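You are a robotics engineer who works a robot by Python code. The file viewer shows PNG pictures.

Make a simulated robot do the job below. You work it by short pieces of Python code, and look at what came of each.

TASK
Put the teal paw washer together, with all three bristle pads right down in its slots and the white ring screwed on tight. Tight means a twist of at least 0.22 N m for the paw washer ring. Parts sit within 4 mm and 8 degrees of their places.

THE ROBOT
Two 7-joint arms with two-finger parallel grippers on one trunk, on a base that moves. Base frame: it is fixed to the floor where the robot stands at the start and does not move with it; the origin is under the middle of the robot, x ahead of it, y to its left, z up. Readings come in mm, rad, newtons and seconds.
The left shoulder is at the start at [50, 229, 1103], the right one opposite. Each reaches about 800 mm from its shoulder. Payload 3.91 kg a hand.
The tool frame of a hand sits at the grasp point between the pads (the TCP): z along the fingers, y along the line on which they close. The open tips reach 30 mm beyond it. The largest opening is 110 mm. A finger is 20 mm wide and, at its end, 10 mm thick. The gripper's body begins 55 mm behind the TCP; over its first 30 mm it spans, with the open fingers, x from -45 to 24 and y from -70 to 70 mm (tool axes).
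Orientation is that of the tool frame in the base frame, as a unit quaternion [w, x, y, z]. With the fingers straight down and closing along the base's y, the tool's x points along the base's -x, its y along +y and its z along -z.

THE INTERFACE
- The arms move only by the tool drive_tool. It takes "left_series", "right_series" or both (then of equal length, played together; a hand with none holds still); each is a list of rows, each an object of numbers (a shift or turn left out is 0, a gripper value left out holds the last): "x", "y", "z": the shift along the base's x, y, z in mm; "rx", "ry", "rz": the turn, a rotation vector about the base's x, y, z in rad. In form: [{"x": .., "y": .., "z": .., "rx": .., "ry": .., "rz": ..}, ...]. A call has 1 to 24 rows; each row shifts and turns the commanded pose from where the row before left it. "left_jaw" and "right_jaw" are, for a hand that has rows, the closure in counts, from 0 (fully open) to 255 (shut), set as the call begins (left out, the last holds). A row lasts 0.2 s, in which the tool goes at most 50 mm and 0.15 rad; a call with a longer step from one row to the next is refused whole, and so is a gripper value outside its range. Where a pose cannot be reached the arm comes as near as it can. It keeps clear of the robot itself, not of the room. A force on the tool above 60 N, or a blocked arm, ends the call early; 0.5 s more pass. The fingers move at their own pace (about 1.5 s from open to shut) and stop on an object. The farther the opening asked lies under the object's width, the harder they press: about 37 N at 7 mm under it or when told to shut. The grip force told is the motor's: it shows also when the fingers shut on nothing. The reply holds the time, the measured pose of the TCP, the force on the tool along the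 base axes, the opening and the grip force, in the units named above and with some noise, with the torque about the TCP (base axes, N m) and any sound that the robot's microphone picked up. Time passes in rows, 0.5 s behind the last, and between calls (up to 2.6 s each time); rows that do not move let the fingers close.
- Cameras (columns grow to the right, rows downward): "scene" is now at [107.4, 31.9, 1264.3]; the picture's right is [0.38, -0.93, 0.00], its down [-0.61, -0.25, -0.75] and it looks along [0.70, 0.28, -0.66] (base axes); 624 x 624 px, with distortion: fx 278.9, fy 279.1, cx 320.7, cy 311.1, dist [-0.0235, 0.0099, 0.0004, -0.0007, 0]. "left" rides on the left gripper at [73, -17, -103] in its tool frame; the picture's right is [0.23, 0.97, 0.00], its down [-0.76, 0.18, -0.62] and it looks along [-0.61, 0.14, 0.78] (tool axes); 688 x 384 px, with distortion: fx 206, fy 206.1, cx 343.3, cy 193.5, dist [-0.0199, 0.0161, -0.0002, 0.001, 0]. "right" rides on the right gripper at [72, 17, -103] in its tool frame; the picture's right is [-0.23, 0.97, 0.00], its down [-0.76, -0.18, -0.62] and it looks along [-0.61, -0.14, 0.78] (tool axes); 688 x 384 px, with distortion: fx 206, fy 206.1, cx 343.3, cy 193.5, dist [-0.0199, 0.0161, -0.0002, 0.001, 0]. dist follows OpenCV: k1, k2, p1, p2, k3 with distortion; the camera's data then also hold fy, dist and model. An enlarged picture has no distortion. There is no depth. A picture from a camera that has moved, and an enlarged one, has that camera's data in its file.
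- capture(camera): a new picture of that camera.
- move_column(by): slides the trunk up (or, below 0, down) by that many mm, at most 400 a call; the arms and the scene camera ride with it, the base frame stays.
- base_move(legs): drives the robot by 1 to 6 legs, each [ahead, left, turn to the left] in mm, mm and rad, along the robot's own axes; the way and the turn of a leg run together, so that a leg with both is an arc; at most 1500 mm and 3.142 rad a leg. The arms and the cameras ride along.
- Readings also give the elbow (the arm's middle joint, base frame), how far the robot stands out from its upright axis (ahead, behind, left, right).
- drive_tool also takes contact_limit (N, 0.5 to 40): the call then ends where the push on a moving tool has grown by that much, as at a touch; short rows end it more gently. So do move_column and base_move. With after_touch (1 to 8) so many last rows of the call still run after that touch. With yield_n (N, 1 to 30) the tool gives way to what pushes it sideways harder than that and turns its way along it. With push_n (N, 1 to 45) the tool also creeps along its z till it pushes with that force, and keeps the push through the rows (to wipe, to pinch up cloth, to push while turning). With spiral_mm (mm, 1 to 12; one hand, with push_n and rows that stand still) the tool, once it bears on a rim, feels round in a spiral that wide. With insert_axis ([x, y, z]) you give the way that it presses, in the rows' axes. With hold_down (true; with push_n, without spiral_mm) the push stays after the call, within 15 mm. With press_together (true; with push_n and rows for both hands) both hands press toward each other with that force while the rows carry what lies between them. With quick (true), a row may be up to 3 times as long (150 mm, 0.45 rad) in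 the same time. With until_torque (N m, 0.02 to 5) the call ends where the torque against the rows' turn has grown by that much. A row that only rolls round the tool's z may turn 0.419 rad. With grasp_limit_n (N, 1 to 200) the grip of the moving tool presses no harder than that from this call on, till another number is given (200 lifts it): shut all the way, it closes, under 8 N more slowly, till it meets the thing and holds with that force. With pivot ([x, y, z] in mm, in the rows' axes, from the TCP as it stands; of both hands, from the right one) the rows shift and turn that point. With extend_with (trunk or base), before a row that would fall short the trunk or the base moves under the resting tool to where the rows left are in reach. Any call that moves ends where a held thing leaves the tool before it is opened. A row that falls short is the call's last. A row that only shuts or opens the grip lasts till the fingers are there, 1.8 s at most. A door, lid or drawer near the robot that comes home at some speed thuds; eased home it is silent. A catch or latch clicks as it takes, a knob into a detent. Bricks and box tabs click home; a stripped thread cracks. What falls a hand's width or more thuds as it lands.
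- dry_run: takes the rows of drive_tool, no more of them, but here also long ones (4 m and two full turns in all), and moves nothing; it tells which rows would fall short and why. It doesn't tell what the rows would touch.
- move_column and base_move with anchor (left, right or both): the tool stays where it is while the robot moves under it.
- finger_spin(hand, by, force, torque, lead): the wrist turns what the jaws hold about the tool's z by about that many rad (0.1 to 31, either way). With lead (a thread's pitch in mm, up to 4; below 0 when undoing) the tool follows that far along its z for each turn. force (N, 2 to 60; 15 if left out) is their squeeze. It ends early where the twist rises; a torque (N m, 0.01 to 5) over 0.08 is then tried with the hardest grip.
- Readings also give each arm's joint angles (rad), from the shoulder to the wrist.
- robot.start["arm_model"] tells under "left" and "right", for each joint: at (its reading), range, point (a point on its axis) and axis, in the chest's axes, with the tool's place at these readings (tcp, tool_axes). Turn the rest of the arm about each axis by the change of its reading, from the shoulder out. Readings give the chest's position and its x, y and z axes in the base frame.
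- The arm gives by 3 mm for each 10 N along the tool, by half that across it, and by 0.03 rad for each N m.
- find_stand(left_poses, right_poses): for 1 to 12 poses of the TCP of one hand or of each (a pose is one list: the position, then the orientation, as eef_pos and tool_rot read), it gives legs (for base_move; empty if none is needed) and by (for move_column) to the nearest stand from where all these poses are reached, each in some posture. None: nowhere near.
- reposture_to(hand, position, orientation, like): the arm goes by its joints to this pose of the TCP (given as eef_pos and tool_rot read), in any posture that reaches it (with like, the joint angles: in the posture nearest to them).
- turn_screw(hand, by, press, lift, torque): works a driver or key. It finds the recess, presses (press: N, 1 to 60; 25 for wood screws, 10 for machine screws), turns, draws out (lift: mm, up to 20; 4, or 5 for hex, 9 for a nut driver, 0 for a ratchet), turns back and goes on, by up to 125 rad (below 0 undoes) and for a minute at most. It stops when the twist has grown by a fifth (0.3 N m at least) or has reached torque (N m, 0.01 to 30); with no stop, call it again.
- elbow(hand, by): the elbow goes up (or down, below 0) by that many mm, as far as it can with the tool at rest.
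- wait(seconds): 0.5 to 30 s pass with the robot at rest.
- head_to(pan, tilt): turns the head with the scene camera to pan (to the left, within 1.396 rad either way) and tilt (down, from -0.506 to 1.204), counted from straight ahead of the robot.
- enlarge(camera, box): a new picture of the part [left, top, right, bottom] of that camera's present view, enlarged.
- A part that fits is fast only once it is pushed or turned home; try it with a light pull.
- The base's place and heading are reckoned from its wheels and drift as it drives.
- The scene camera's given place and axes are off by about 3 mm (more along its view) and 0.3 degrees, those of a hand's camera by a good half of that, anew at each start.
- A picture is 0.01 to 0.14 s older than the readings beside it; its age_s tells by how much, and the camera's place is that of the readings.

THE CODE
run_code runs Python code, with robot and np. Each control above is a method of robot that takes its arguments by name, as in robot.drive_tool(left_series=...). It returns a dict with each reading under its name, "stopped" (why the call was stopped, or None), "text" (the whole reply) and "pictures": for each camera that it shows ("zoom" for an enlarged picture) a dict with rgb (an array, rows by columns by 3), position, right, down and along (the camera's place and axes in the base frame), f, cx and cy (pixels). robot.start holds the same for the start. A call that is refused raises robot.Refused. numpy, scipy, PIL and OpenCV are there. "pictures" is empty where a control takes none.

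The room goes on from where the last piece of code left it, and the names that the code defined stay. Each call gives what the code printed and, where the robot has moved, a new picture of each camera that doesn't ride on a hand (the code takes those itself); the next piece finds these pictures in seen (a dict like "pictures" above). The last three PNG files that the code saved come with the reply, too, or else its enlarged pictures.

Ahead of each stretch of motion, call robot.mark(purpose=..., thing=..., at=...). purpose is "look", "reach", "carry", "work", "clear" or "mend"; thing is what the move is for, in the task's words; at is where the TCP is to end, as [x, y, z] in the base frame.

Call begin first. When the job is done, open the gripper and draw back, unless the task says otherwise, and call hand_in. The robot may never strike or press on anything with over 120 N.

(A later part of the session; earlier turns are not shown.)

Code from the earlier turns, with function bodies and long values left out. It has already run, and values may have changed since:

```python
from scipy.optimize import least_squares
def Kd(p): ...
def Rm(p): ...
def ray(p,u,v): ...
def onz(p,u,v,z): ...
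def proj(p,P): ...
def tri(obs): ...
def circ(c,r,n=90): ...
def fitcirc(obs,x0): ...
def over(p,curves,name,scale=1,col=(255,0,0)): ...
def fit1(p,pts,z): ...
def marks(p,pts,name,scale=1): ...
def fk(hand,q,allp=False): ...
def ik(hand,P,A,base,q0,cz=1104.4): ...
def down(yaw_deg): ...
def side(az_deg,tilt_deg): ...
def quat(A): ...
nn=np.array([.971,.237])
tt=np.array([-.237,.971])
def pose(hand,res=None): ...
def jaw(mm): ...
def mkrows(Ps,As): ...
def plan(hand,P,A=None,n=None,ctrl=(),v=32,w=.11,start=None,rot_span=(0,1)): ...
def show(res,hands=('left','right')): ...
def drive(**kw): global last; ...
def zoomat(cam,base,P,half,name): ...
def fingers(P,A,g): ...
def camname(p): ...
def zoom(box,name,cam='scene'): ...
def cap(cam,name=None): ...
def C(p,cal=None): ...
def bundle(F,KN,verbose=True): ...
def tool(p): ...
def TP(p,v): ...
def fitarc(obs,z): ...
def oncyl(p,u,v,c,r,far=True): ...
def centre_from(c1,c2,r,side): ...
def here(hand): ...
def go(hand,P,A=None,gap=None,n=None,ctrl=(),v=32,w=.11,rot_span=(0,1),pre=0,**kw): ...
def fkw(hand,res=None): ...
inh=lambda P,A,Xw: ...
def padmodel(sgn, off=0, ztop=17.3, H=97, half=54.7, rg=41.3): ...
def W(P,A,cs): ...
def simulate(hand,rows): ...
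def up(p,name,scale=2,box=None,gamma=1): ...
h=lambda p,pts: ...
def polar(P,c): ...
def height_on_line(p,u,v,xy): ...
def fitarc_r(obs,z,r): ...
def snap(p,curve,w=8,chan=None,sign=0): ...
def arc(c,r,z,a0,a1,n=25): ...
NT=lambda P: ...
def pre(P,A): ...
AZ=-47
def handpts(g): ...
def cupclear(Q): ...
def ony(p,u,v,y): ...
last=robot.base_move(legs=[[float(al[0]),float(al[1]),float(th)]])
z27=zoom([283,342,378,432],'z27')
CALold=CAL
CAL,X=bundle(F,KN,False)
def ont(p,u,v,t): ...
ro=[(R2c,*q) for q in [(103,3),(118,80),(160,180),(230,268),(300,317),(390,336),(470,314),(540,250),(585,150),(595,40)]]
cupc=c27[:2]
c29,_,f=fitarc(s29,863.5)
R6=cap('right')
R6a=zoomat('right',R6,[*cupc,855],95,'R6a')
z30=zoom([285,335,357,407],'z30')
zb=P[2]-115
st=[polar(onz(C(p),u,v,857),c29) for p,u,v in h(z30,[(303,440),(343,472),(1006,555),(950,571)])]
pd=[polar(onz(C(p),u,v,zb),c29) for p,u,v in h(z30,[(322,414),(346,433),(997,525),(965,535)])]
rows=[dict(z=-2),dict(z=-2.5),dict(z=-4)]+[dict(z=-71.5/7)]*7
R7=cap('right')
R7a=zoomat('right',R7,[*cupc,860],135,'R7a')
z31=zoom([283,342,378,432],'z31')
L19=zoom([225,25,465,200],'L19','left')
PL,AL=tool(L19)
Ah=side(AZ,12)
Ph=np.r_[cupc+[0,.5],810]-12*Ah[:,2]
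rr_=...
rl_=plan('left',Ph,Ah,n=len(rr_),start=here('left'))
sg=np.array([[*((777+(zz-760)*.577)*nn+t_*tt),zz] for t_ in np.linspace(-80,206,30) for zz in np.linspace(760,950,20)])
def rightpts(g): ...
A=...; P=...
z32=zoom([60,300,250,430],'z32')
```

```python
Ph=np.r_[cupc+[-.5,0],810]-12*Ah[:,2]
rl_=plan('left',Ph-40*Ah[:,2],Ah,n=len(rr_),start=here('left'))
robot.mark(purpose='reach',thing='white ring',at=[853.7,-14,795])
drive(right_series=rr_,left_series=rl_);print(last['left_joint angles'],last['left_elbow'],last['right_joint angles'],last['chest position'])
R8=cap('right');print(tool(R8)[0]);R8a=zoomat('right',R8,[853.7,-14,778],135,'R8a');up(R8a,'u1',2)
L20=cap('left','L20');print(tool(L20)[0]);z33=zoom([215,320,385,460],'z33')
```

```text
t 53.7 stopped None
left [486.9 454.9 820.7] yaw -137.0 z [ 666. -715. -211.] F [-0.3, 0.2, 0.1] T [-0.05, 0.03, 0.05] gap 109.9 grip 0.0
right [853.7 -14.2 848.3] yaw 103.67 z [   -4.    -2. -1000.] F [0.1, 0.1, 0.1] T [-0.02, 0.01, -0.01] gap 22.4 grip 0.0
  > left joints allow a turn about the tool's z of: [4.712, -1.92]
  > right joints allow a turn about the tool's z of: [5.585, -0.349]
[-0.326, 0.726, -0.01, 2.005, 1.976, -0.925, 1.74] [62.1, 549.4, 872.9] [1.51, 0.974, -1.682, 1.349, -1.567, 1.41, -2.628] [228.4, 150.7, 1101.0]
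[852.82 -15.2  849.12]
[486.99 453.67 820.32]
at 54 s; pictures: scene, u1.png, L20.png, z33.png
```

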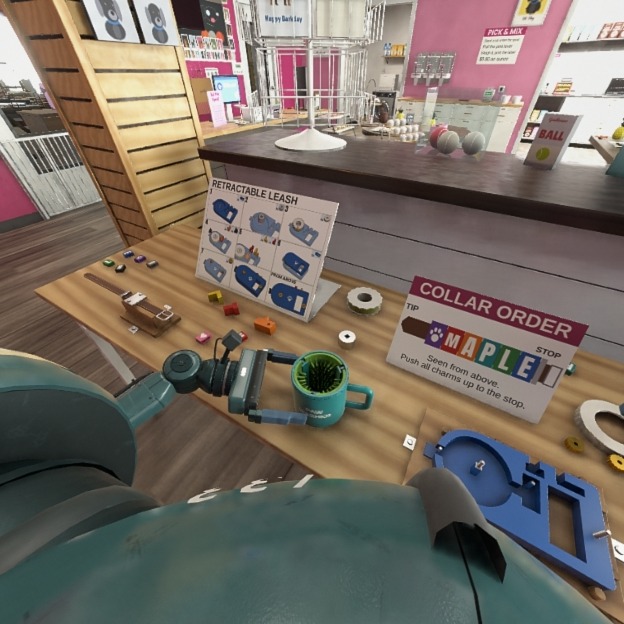

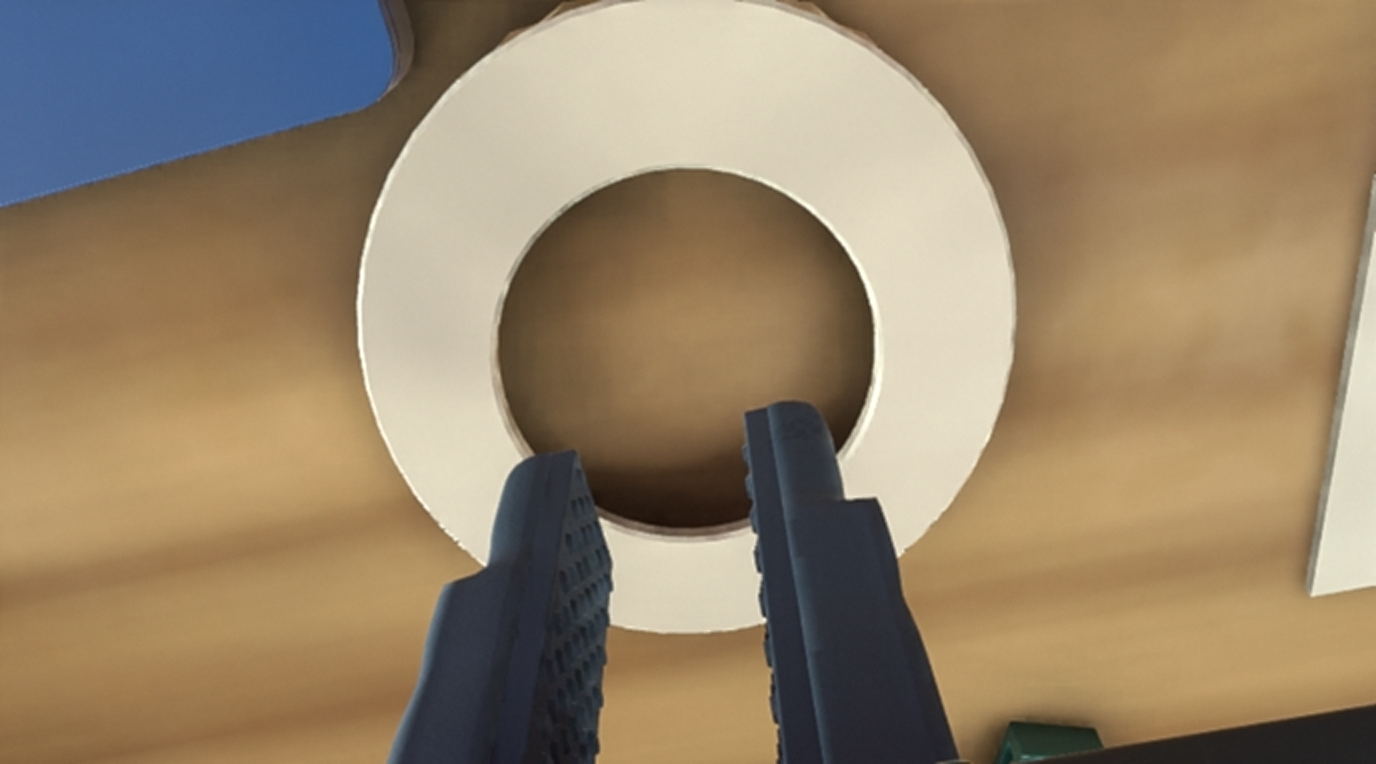

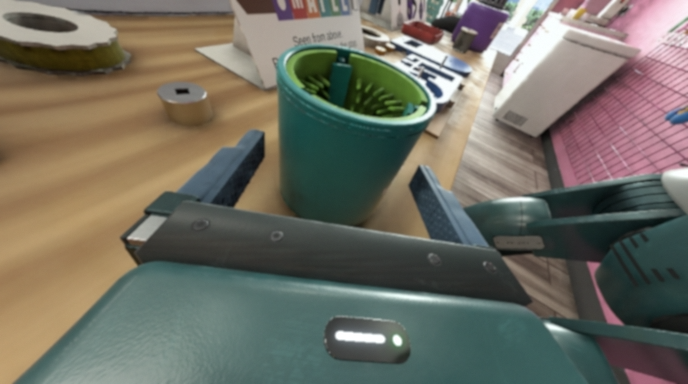

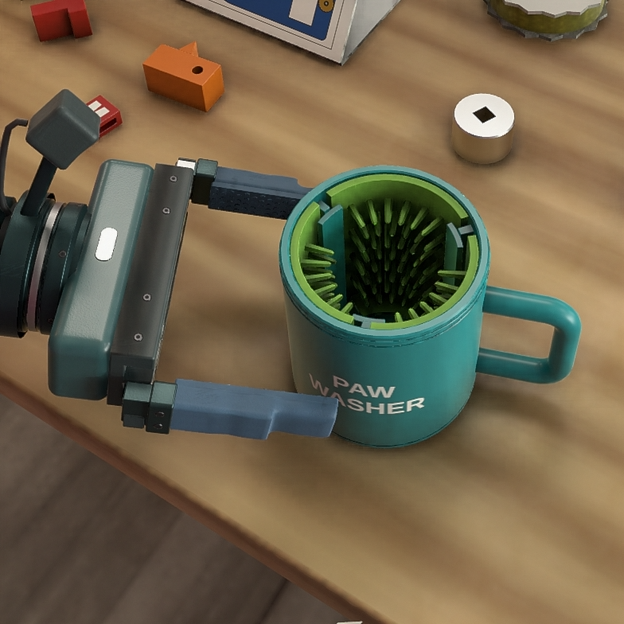

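```python
o8=h(R8a,[(358,310),(378,190),(445,90),(545,22),(850,38),(940,110),(998,210),(1016,320),(992,435),(930,528),(740,630),(670,633),(615,627),(450,535),(385,440)])
i8=h(R8a,[(492,350),(515,258),(590,187),(690,165),(790,192),(860,260),(882,345),(865,425),(735,532),(680,540),(615,529),(510,430)])
for zz in (775,778,781):print(zz,fitarc(o8,zz)[0],fitarc(i8,zz)[0],fitarc(ro,zz)[0])
L20a=zoom([225,35,465,230],'L20a','left')
for nm,cal in (('new',CAL),('old',CALold)):
    q=C(L20a,cal);o=q['position'];dv=cupc-o[:2];dist=np.linalg.norm(dv);a0=np.arctan2(dv[1],dv[0]);res=[];al_=[]
    for s in (1,-1):
        at=a0+s*(np.pi/2+np.arcsin(49/dist))
        line=np.c_[np.tile(cupc+49*np.array([np.cos(at),np.sin(at)]),(7,1)),np.linspace(785,835,7)]
        sil=snap(L20a,line,7,(1,0,0));al_+=sil
        res.append(np.median([dist*np.sin(np.arctan2(*ray(q,u,v)[1][1::-1])-a0) for p,u,v in sil]))
    print(nm,res)
PL,AL=tool(L20a);print(inh(PL,AL,np.r_[cupc,810]),AL[2])
over(C(L20a),fingers(PL,AL,111.3),'o1',2)
```

```text
775 [853.33 -13.57  56.91] [853.09 -13.54  34.14] [852.92 -13.69  56.43]
778 [852.08 -13.6   55.94] [851.84 -13.57  33.55] [853.46 -13.88  55.85]
781 [850.83 -13.63  54.97] [850.59 -13.6   32.97] [853.99 -14.07  55.27]
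new [np.float64(48.81858861045775), np.float64(-49.29092227808312)]
old [np.float64(48.287557243830676), np.float64(-49.38771685270933)]
[ 0.97 -1.35 53.06] [ 0.98  0.   -0.21]
at 54 s; pictures: L20a.png, o1.png
```

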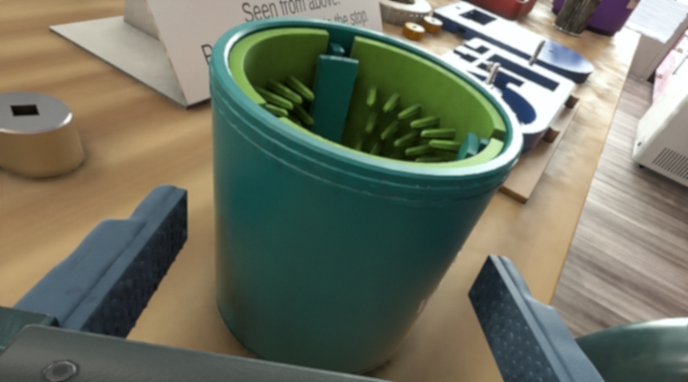

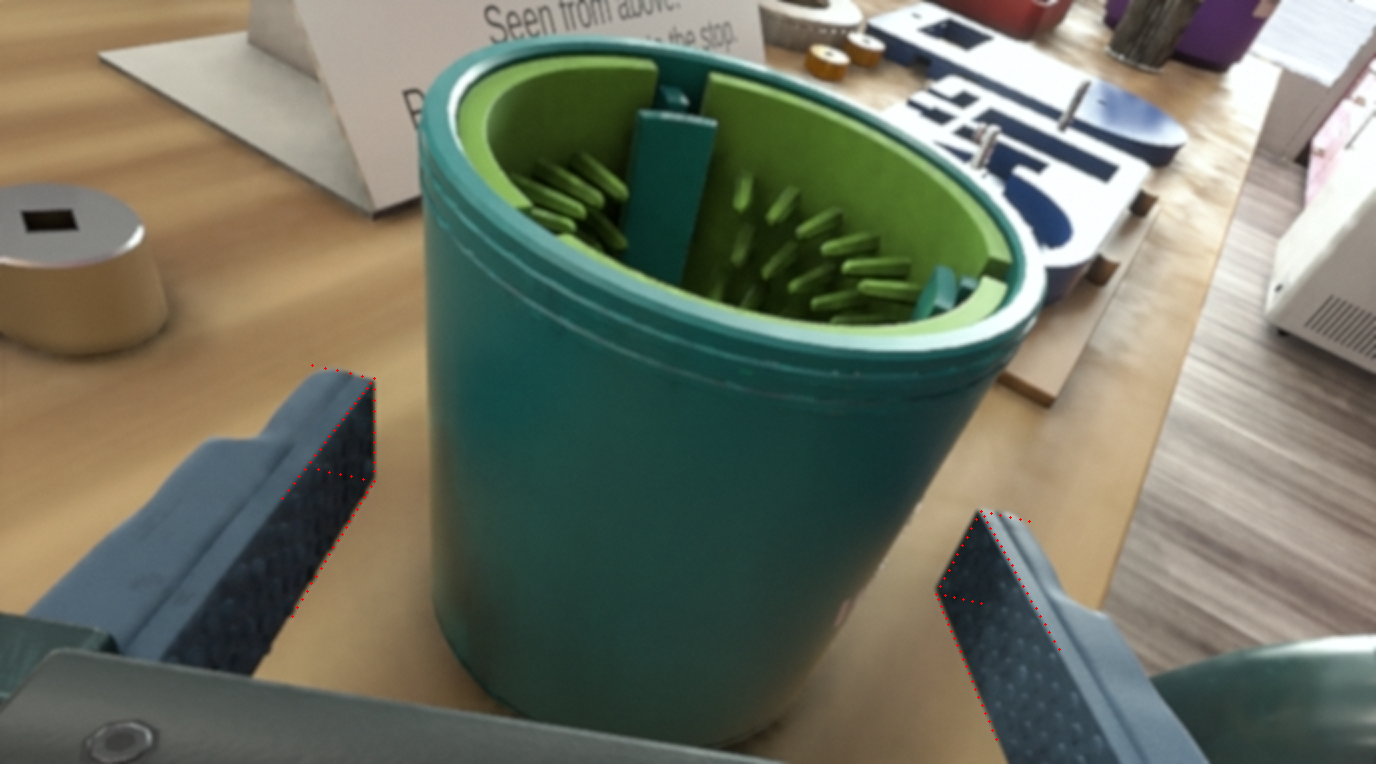

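```python
rr_=plan('right',[852.5,-13.6,794.5],down(104),n=4,start=here('right'))
rl_=plan('left',PL+AL@[0,-1.1,42],Ah,n=4,start=here('left'))
drive(right_series=rr_,left_series=rl_)
print(here('right')[0],here('left')[0])
drive(right_series=[{'z':0}],left_series=[{'z':0}],right_jaw=jaw(56),left_jaw=jaw(85))
R9=cap('right');R9a=zoomat('right',R9,[852.5,-13.6,778],170,'R9a');z34=zoom([215,320,385,460],'z34');z35=zoom([544,385,624,480],'z35')
```

```text
t 55.0 stopped None
left [516.6 424.8 810.8] yaw -137.03 z [ 667. -715. -207.] F [-0.1, 0.5, 0.0] T [0.02, -0.01, -0.01] gap 109.9 grip 0.1
right [854.3 -12.1 794.5] yaw 104.14 z [    0.    -2. -1000.] F [-0.7, -0.3, 0.1] T [0.03, 0.01, -0.07] gap 22.4 grip 0.1
  > left joints allow a turn about the tool's z of: [4.712, -1.92]
  > right joints allow a turn about the tool's z of: [5.585, -0.349]
[854.31 -12.63 794.  ] [516.01 423.73 810.98]
t 60.1 stopped None
left [516.  424.9 809.4] yaw -137.15 z [ 666. -717. -206.] F [0.1, -1.0, 0.4] T [0.02, 0.01, 0.01] gap 99.3 grip 37.2
right [854.6 -11.4 793.5] yaw 104.14 z [    0.    -2. -1000.] F [0.6, -0.1, -0.1] T [0.01, -0.03, 0.02] gap 45.8 grip 0.0
  > left joints allow a turn about the tool's z of: [4.712, -1.92]
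  > right joints allow a turn about the tool's z of: [5.585, -0.349]
at 61 s; pictures: scene, R9a.png, z34.png, z35.png
```

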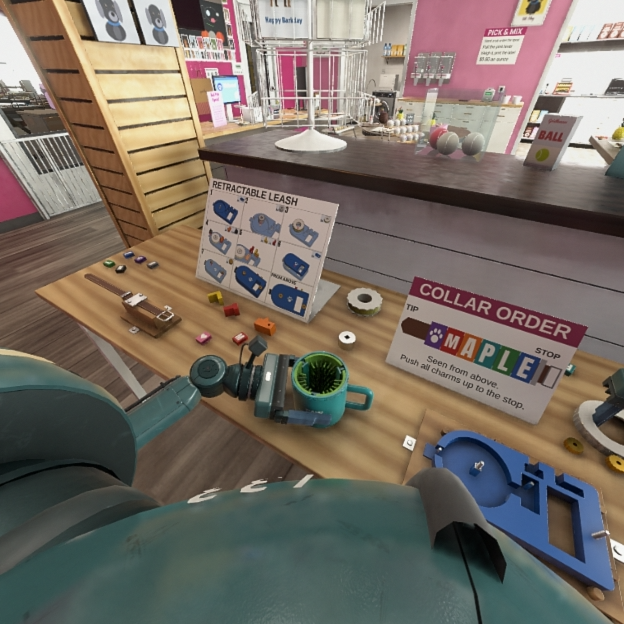

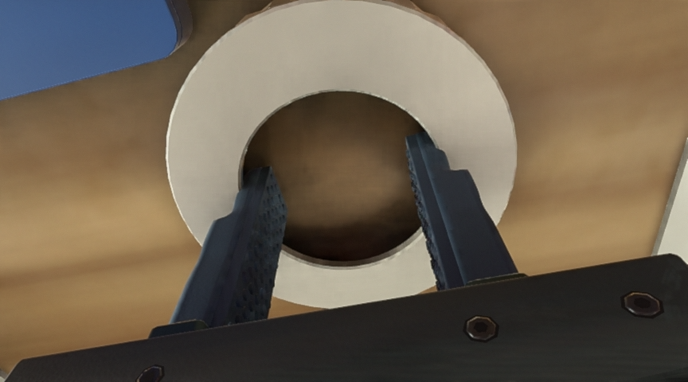

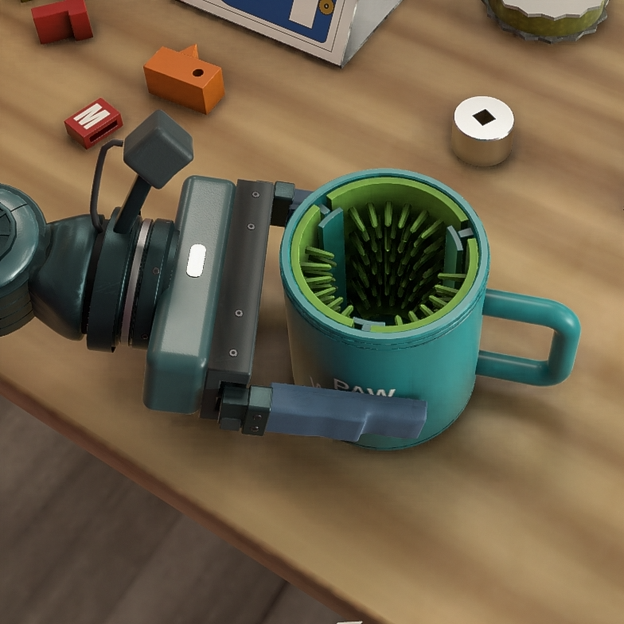

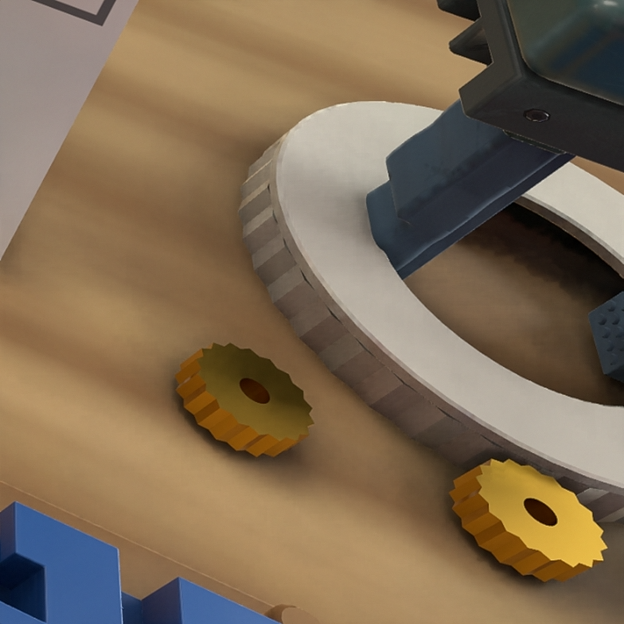

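```python
robot.mark(purpose='carry',thing='white ring',at=[523.4,416.5,890])
drive(right_series=[dict(z=4),dict(z=9),dict(z=9)]);show(last,['left']);print(last['chest position'],last['robot x, y, heading'])
R10=cap('right');PR,AR=tool(R10);print(PR,np.round(AR[:,2]*1000))
R10a=zoom([195,62,495,232],'R10a','right');up(R10a,'u1',2);z36=zoom([544,375,624,470],'z36');L21=zoom([330,0,450,60],'L21','left')
```

```text
t 61.6 stopped None
right [854.5 -11.7 817. ] yaw 104.14 z [    0.    -2. -1000.] F [-0.2, 0.9, 0.3] T [-0.01, 0.02, -0.01] gap 45.8 grip 0.0
  > right joints allow a turn about the tool's z of: [5.585, -0.349]
t 61.6 stopped None
left [516.  424.9 809.4] yaw -137.15 z [ 666. -717. -206.] F [-0.3, 0.2, 0.8] T [0.02, -0.02, -0.01] gap 99.3 grip 37.1
  > right joints allow a turn about the tool's z of: [5.585, -0.349]
[227.6, 150.4, 1104.0] [227.7, 146.5, 0.374]
[852.79 -11.84 817.62] [    0.    -3. -1000.]
at 63 s; pictures: scene, u1.png, z36.png, L21.png
```

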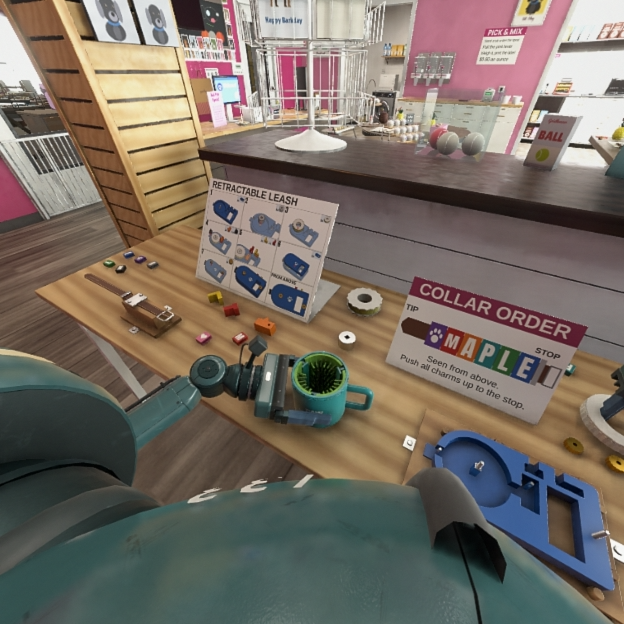

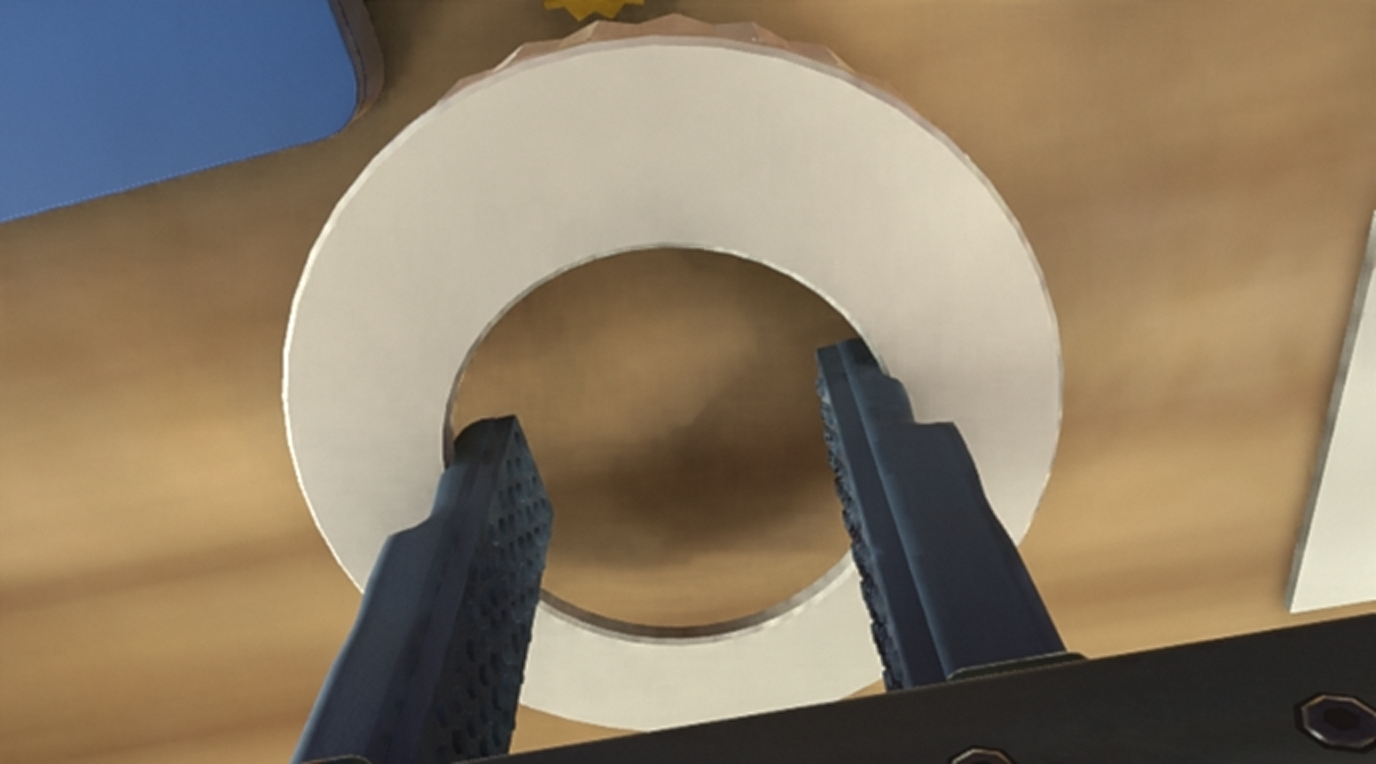

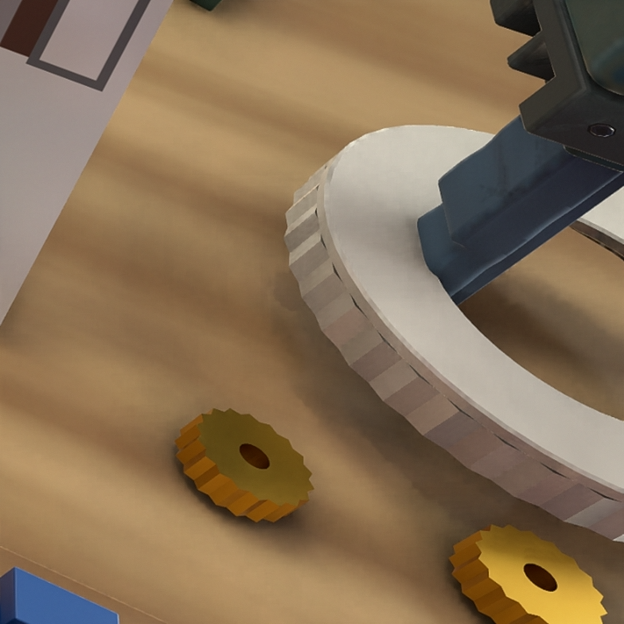

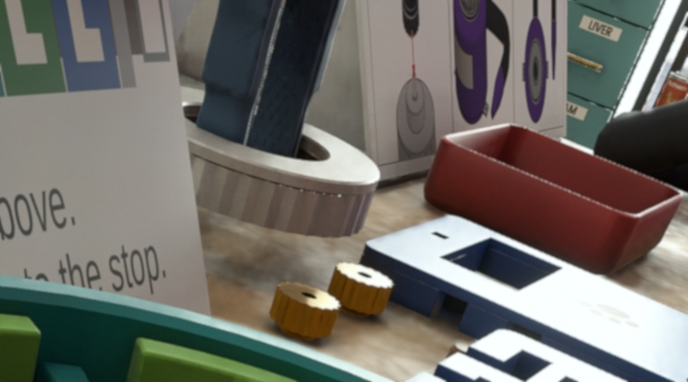

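```python
def ring_in_hand(p,guess=(0,0,17),w=6):
    P,A=tool(p)
    def crv(r,a0,a1,n):
        t=np.radians(np.linspace(a0,a1,n));return P+np.c_[guess[0]+r*np.cos(t),guess[1]+r*np.sin(t),np.full(n,guess[2])]@A.T
    oo=snap(p,crv(55.9,-105,-35,15),w)+snap(p,crv(55.9,45,115,15),w)
    ii=snap(p,crv(32.6,-65,65,20),w)
    def res(x):
        n=np.array([x[3],x[4],1.]);n/=np.linalg.norm(n);out=[]
        for obs_,r_ in ((oo,55.9),(ii,x[5])):
            for _,u,v in obs_:
                o,d=ray(C(p),u,v);o=A.T@(o-P);d=A.T@d;Q=o+d*((x[:3]-o)@n)/(d@n);out.append(np.linalg.norm(Q-x[:3])-r_)
        return np.r_[out,x[3]*20,x[4]*20]
    s=least_squares(res,[*guess,0,0,32.6],loss='soft_l1',f_scale=.2);return s.x[:3],np.round(s.x[3:5]*1000),s.x[5],np.std(s.fun)
print(ring_in_hand(R9a),ring_in_hand(R10a))
z37=zoom([283,342,378,432],'z37')
e37=snap(z37,arc(cupc,49.2,863.5,-10,110,25),6);i37=snap(z37,arc(cupc,45,863.5,160,290,25),5,(0,-.5,1))
print(fitarc_r(e37,863.5,49.2)[0],fitarc_r(i37,863.5,45)[0])
e27=snap(z27,arc(cupc,49.2,863.5,-10,110,25),6);i27=snap(z27,arc(cupc,45,863.5,160,290,25),5,(0,-.5,1))
print('before',fitarc_r(e27,863.5,49.2)[0],fitarc_r(i27,863.5,45)[0])
rows=plan('right',[523.2,417,910],down(168),ctrl=[[845,-14,900],[690,0,930],[560,300,935],[524,410,945]],start=here('right'),v=36,rot_span=(.25,.97))
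for P,A in simulate('right',rows):
    Q=P+np.r_[rightpts(46),circ([0,0,34],57,24)]@A.T
    print(P,'sign',round(np.linalg.norm(Q[:,None]-sg[None],axis=2).min()),'cup',round(cupclear(Q)))
print(len(rows),robot.dry_run(right_series=rows)['text'])
```

```text
(array([ 1.88, -0.19, 16.92]), array([ 2., -3.]), np.float64(32.689285979231244), np.float64(0.12543152061689145)) (array([ 1.76, -0.23, 16.92]), array([ 2., -5.]), np.float64(32.81083297216216), np.float64(0.20672532729669796))
[523.85 416.97] [523.26 416.08]
before [523.68 417.07] [523.12 416.08]
[852.96 -11.81 817.3 ] sign 64 cup 414
[848.54 -11.76 834.41] sign 62 cup 412
[827.51  -5.96 861.94] sign 53 cup 398
[800.53   7.65 880.36] sign 53 cup 375
[773.31  26.47 893.11] sign 49 cup 348
[747.24  48.65 902.48] sign 51 cup 319
[722.58  73.14 909.68] sign 60 cup 291
[699.29  99.32 915.37] sign 75 cup 257
[677.29 126.79 919.94] sign 90 cup 222
[656.46 155.3  923.65] sign 104 cup 188
[636.73 184.66 926.65] sign 116 cup 154
[618.01 214.74 929.03] sign 127 cup 121
[600.27 245.43 930.81] sign 137 cup 87
[583.45 276.68 931.99] sign 145 cup 57
[567.57 308.43 932.46] sign 152 cup 36
[552.64 340.63 931.93] sign 158 cup 34
[538.78 373.23 929.64] sign 164 cup 32
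[526.61 405.6  922.19] sign 170 cup 24
[523.2 417.  910. ] sign 168 cup 14
18 every row is in reach
at 65 s; pictures: scene, z37.png
```

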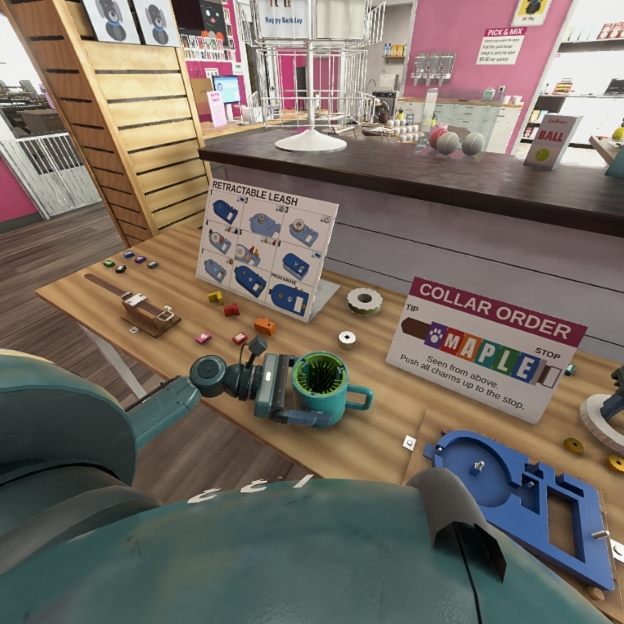

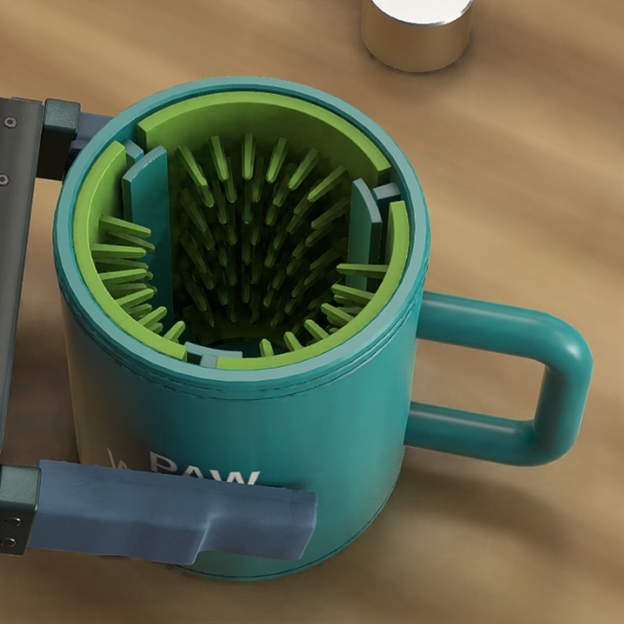

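```python
RH=np.array([1.8,-.2,16.9]);cupc=np.array([523.2,417.2])
Tg=np.r_[cupc,906]-down(168)@[RH[0],RH[1],0]
rows=plan('right',Tg,down(168),ctrl=[[845,-14,900],[690,0,930],[560,300,935],[524,412,945]],start=here('right'),v=36,rot_span=(.25,.97))
drive(right_series=rows);show(last,['left']);print(last['right_joint angles'],last['chest position'])
R11=cap('right');PR,AR=tool(R11);print(PR,np.round(AR[:,2]*1000),'ring centre',PR+AR@RH)
R11a=zoom([195,42,495,212],'R11a','right');print(ring_in_hand(R11a,RH));z38=zoom([275,335,375,435],'z38');L22=zoom([245,0,485,170],'L22','left')
```

```text
t 71.3 stopped None
right [524.6 419.4 905.2] yaw 167.91 z [   -7.    -3. -1000.] F [0.5, -0.8, 0.4] T [0.04, -0.03, -0.01] gap 45.8 grip 0.1
  > right joints allow a turn about the tool's z of: [5.585, -0.349]
t 71.3 stopped None
left [516.  424.7 809.4] yaw -137.21 z [ 665. -718. -206.] F [1.0, -0.5, 1.4] T [-0.03, -0.03, -0.01] gap 99.3 grip 36.6
  > right joints allow a turn about the tool's z of: [5.585, -0.349]
[1.604, -0.169, -1.63, 1.393, -1.52, 1.513, -2.567] [228.0, 149.0, 1103.0]
[523.13 419.09 904.58] [   -7.    -2. -1000.] ring centre [522.83 417.26 887.68]
(array([ 1.82, -0.23, 16.98]), array([-1., -3.]), np.float64(32.74436676764722), np.float64(0.18627774152550308))
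at 72 s; pictures: scene, R11a.png, z38.png, L22.png
```

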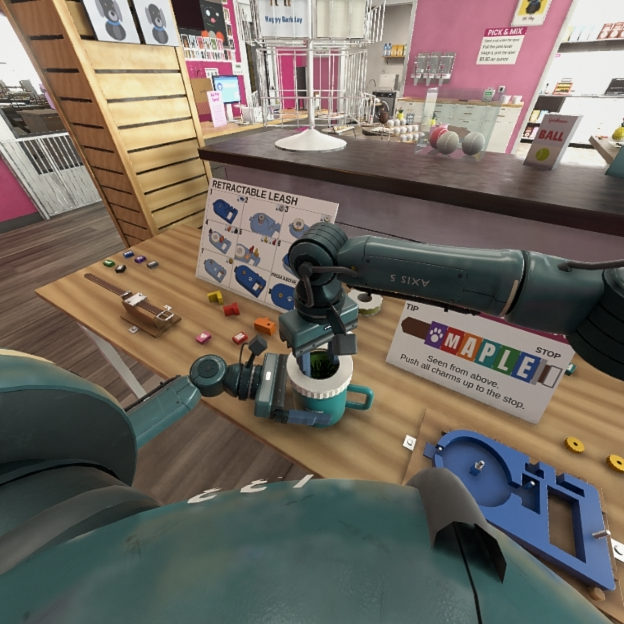

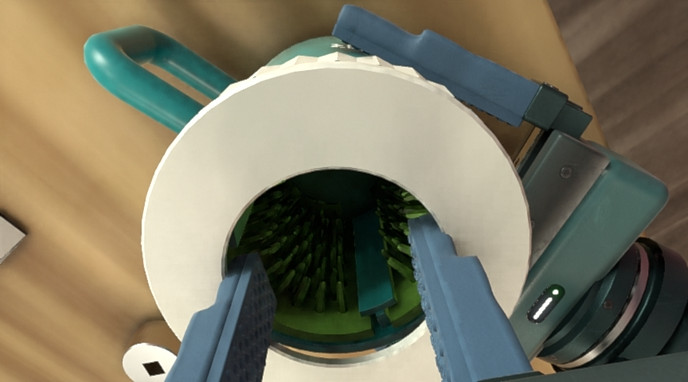

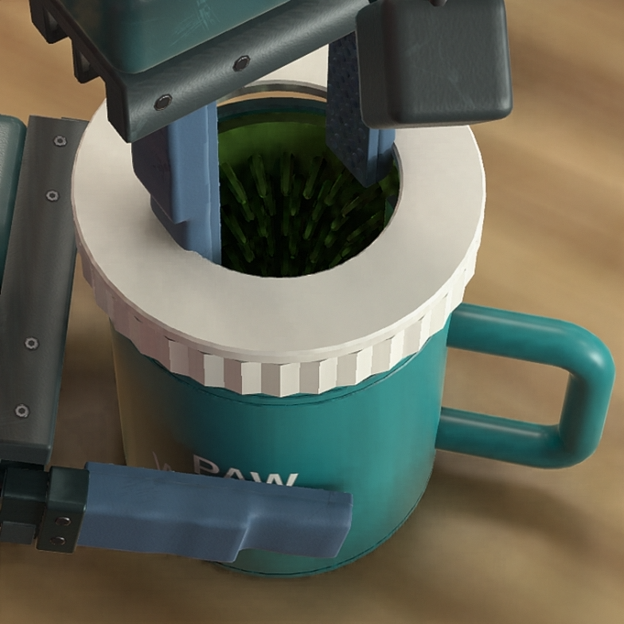

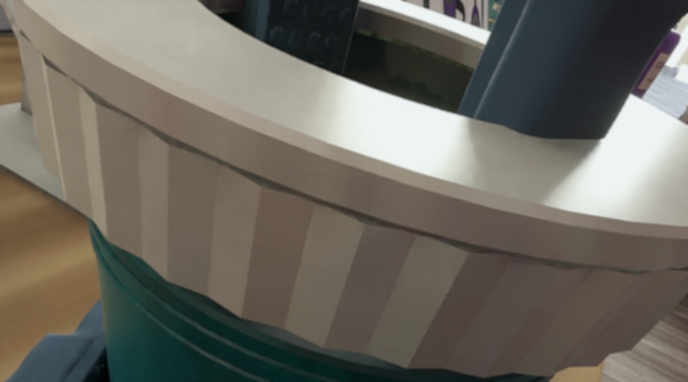

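```python
rc=PR+AR@RH
o38=snap(z38,arc(rc,55.9,rc[2],105,140,12),6)+snap(z38,arc(rc,55.9,rc[2],-48,-25,10),6)
i38=snap(z38,arc(rc,32.6,rc[2]-.5,200,320,22),6)
def fit3(obs_r,x0):
    def res(x):
        return np.array([np.linalg.norm(onz(C(p),u,v,x[2]+dz)[:2]-x[:2])-r_ for o_,r_,dz in obs_r for p,u,v in o_]+[(x[2]-x0[2])*3])
    s=least_squares(res,x0,loss='soft_l1',f_scale=.2);return s.x,np.std(s.fun)
print(fit3([(o38,55.9,-.5),(i38,32.5,-.5)],rc))
print(fitarc(i38,rc[2]-.5)[0],fitarc(o38+[(z38,250,350),(z38,300,351),(z38,150,316),(z38,420,304)],rc[2])[0])
R11b=zoom([290,150,400,212],'R11b','right')
over(C(R11b),[arc(cupc,49.2,863.5,40,115),arc(cupc,45,863.5,40,115),arc(cupc,35.7,856,80.5,104,7)],'o1',2)
marks(z38,[x[1:] for x in o38+i38],'m0',1)
```

```text
(array([524.09, 417.38, 887.74]), np.float64(0.3225526441943658))
[524.34 417.4   32.62] [524.57 418.07  55.65]
at 74 s; pictures: R11b.png, o1.png, m0.png
```

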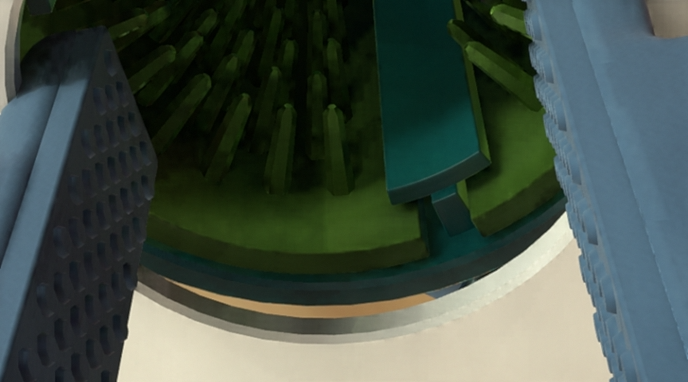

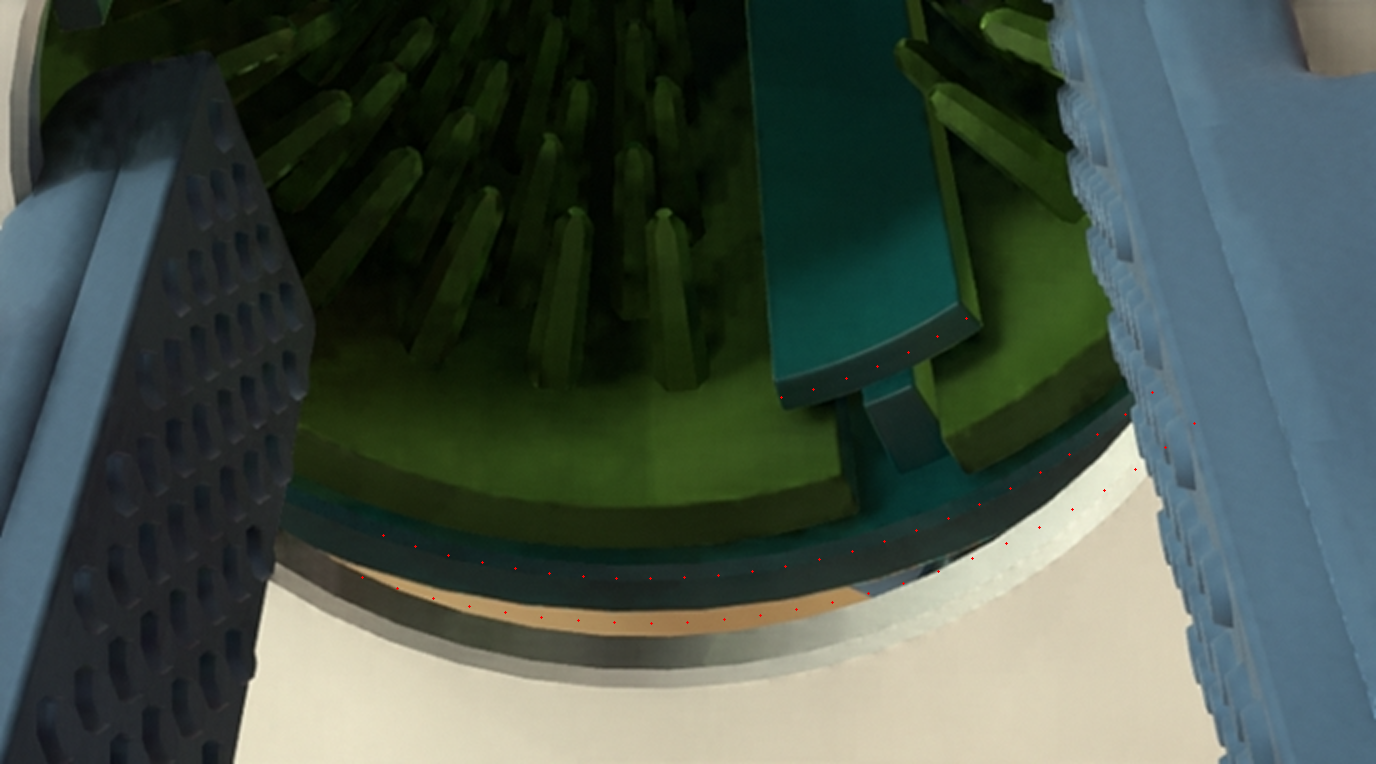

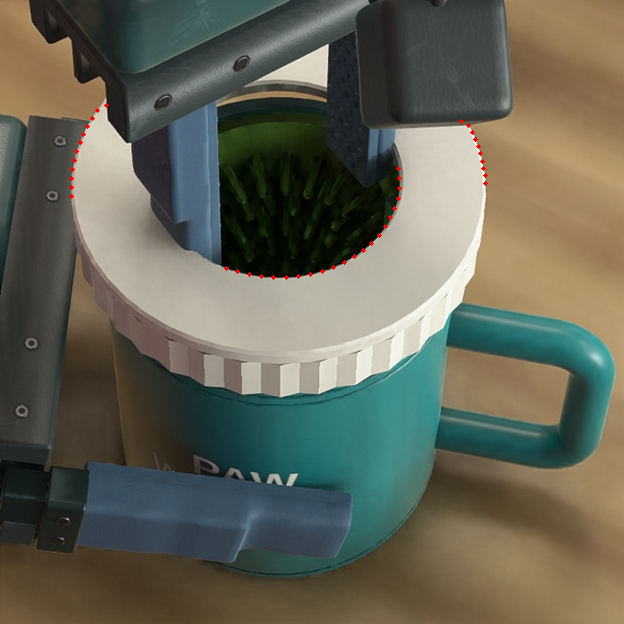

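```python
drive(right_series=[dict(x=-.3,y=-1,z=-2,ry=-.005,rx=.002),dict(z=-3)]+[dict(z=-2)]*9,contact_limit=4);show(last,['left'])
R12=cap('right');PR,AR=tool(R12);print(PR,np.round(AR[:,2]*1000),'ring centre',PR+AR@RH)
R12a=zoom([195,42,495,212],'R12a','right');print(ring_in_hand(R12a,RH));z39=zoom([275,335,375,435],'z39');L23=cap('left','L23')
```

```text
t 78.1 stopped stopped in row 8 (right hand): the force on the tool changed by as much as was asked; the commanded pose now lies on the row's line, as far along as the tool got
right [524.9 418.4 893.2] yaw 167.98 z [   -1.     2. -1000.] F [0.1, -0.3, 0.0] T [-0.11, 0.0, 0.02] gap 45.8 grip 0.0
  > right joints allow a turn about the tool's z of: [5.585, -0.349]
  > stopped in row 8 (right hand): the force on the tool changed by as much as was asked; the commanded pose now lies on the row's line, as far along as the tool got
t 78.1 stopped stopped in row 8 (right hand): the force on the tool changed by as much as was asked; the commanded pose now lies on the row's line, as far along as the tool got
left [515.8 424.4 809.4] yaw -137.03 z [ 668. -716. -205.] F [0.1, 0.2, 0.1] T [-0.06, -0.06, -0.02] gap 99.3 grip 37.1
  > right joints allow a turn about the tool's z of: [5.585, -0.349]
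  > stopped in row 8 (right hand): the force on the tool changed by as much as was asked; the commanded pose now lies on the row's line, as far along as the tool got
[523.1  417.48 893.4 ] [   -1.     3. -1000.] ring centre [522.9  415.73 876.5 ]
(array([ 1.75, -0.27, 16.91]), array([-5., -2.]), np.float64(32.80001658212195), np.float64(0.3553914842197661))
at 79 s; pictures: scene, R12a.png, z39.png, L23.png
```

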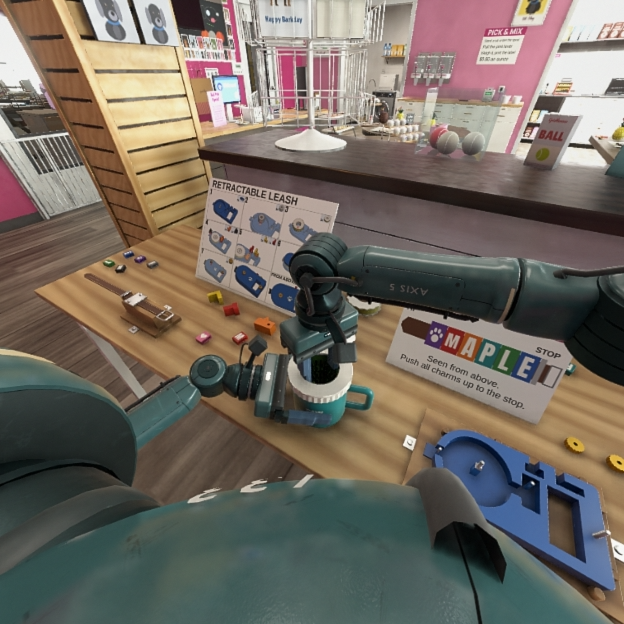

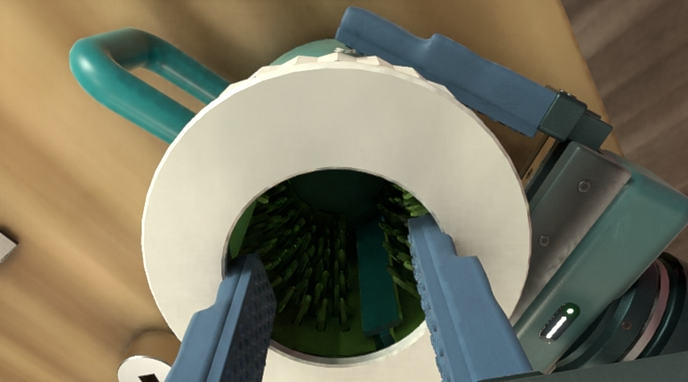

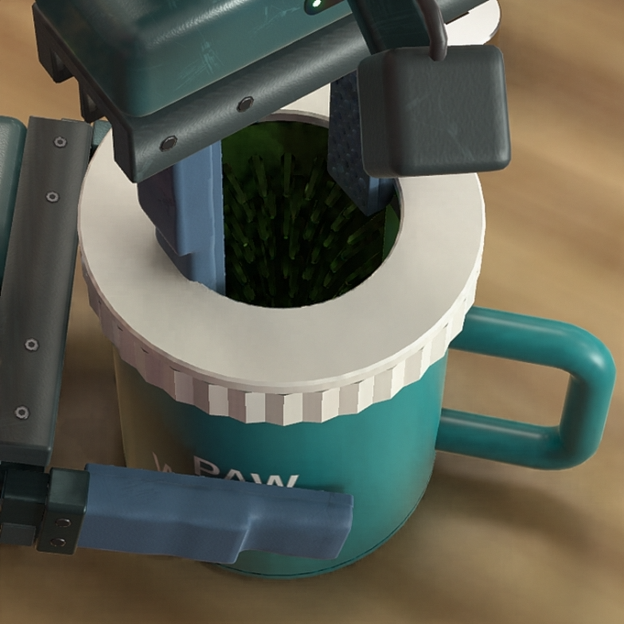

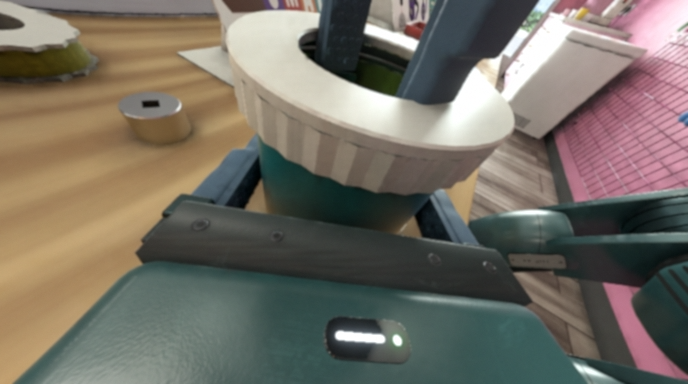

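```python
for u,v in ((700,312),(700,345),(700,385),(560,250),(560,283),(560,320)): print(oncyl(L20a,(u-.5)/2,(v-.5)/2,cupc,49.3,far=False))
def turn(ang,step,tq,push=5):
    P,A=here('right');n=int(np.ceil(ang/step-1e-6));pv=A@[RH[0],RH[1],0]
    kw=dict(right_series=[dict(rz=-ang/n)]*n,pivot=[float(pv[0]),float(pv[1]),0.],until_torque=tq)
    if push: kw['push_n']=push
    drive(**kw);print('left F',last['left_wrist_force'],'T',last['left_wrist_torque'],last['left_eef_pos'])
    p=cap('right');P,A=tool(p);print('ring centre',P+A@RH,'yaw',round(np.degrees(np.arctan2(A[1,1],A[0,1])),1));return p
robot.mark(purpose='work',thing='white ring',at=[523,417,885])
R13=turn(2.8,.14,.2)
R13a=zoom([195,42,495,212],'R13a','right');print(ring_in_hand(R13a,RH));z40=zoom([235,300,385,450],'z40');L24=cap('left','L24')
```

```text
[494.97 457.62 865.38]
[494.13 457.01 861.38]
[493.04 456.2  856.13]
[511.34 465.05 865.53]
[510.8  464.91 861.67]
[510.16 464.74 857.05]
t 83.3 stopped None
right [524.1 414.2 889.2] yaw 7.38 z [    1.     2. -1000.] F [-0.1, 2.6, 3.6] T [0.07, 0.02, 0.04] gap 45.8 grip 0.1
  > right joints allow a turn about the tool's z of: [2.793, -3.142]
left F [-1.4, -2.0, 0.3] T [-0.06, -0.02, -0.03] [516.7, 423.8, 808.0]
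ring centre [523.63 416.43 874.22] yaw 7.5
(array([ 1.77, -0.16, 16.92]), array([-4.,  2.]), np.float64(32.709836312593524), np.float64(0.20904661404686528))
at 84 s; pictures: scene, R13a.png, z40.png, L24.png
```

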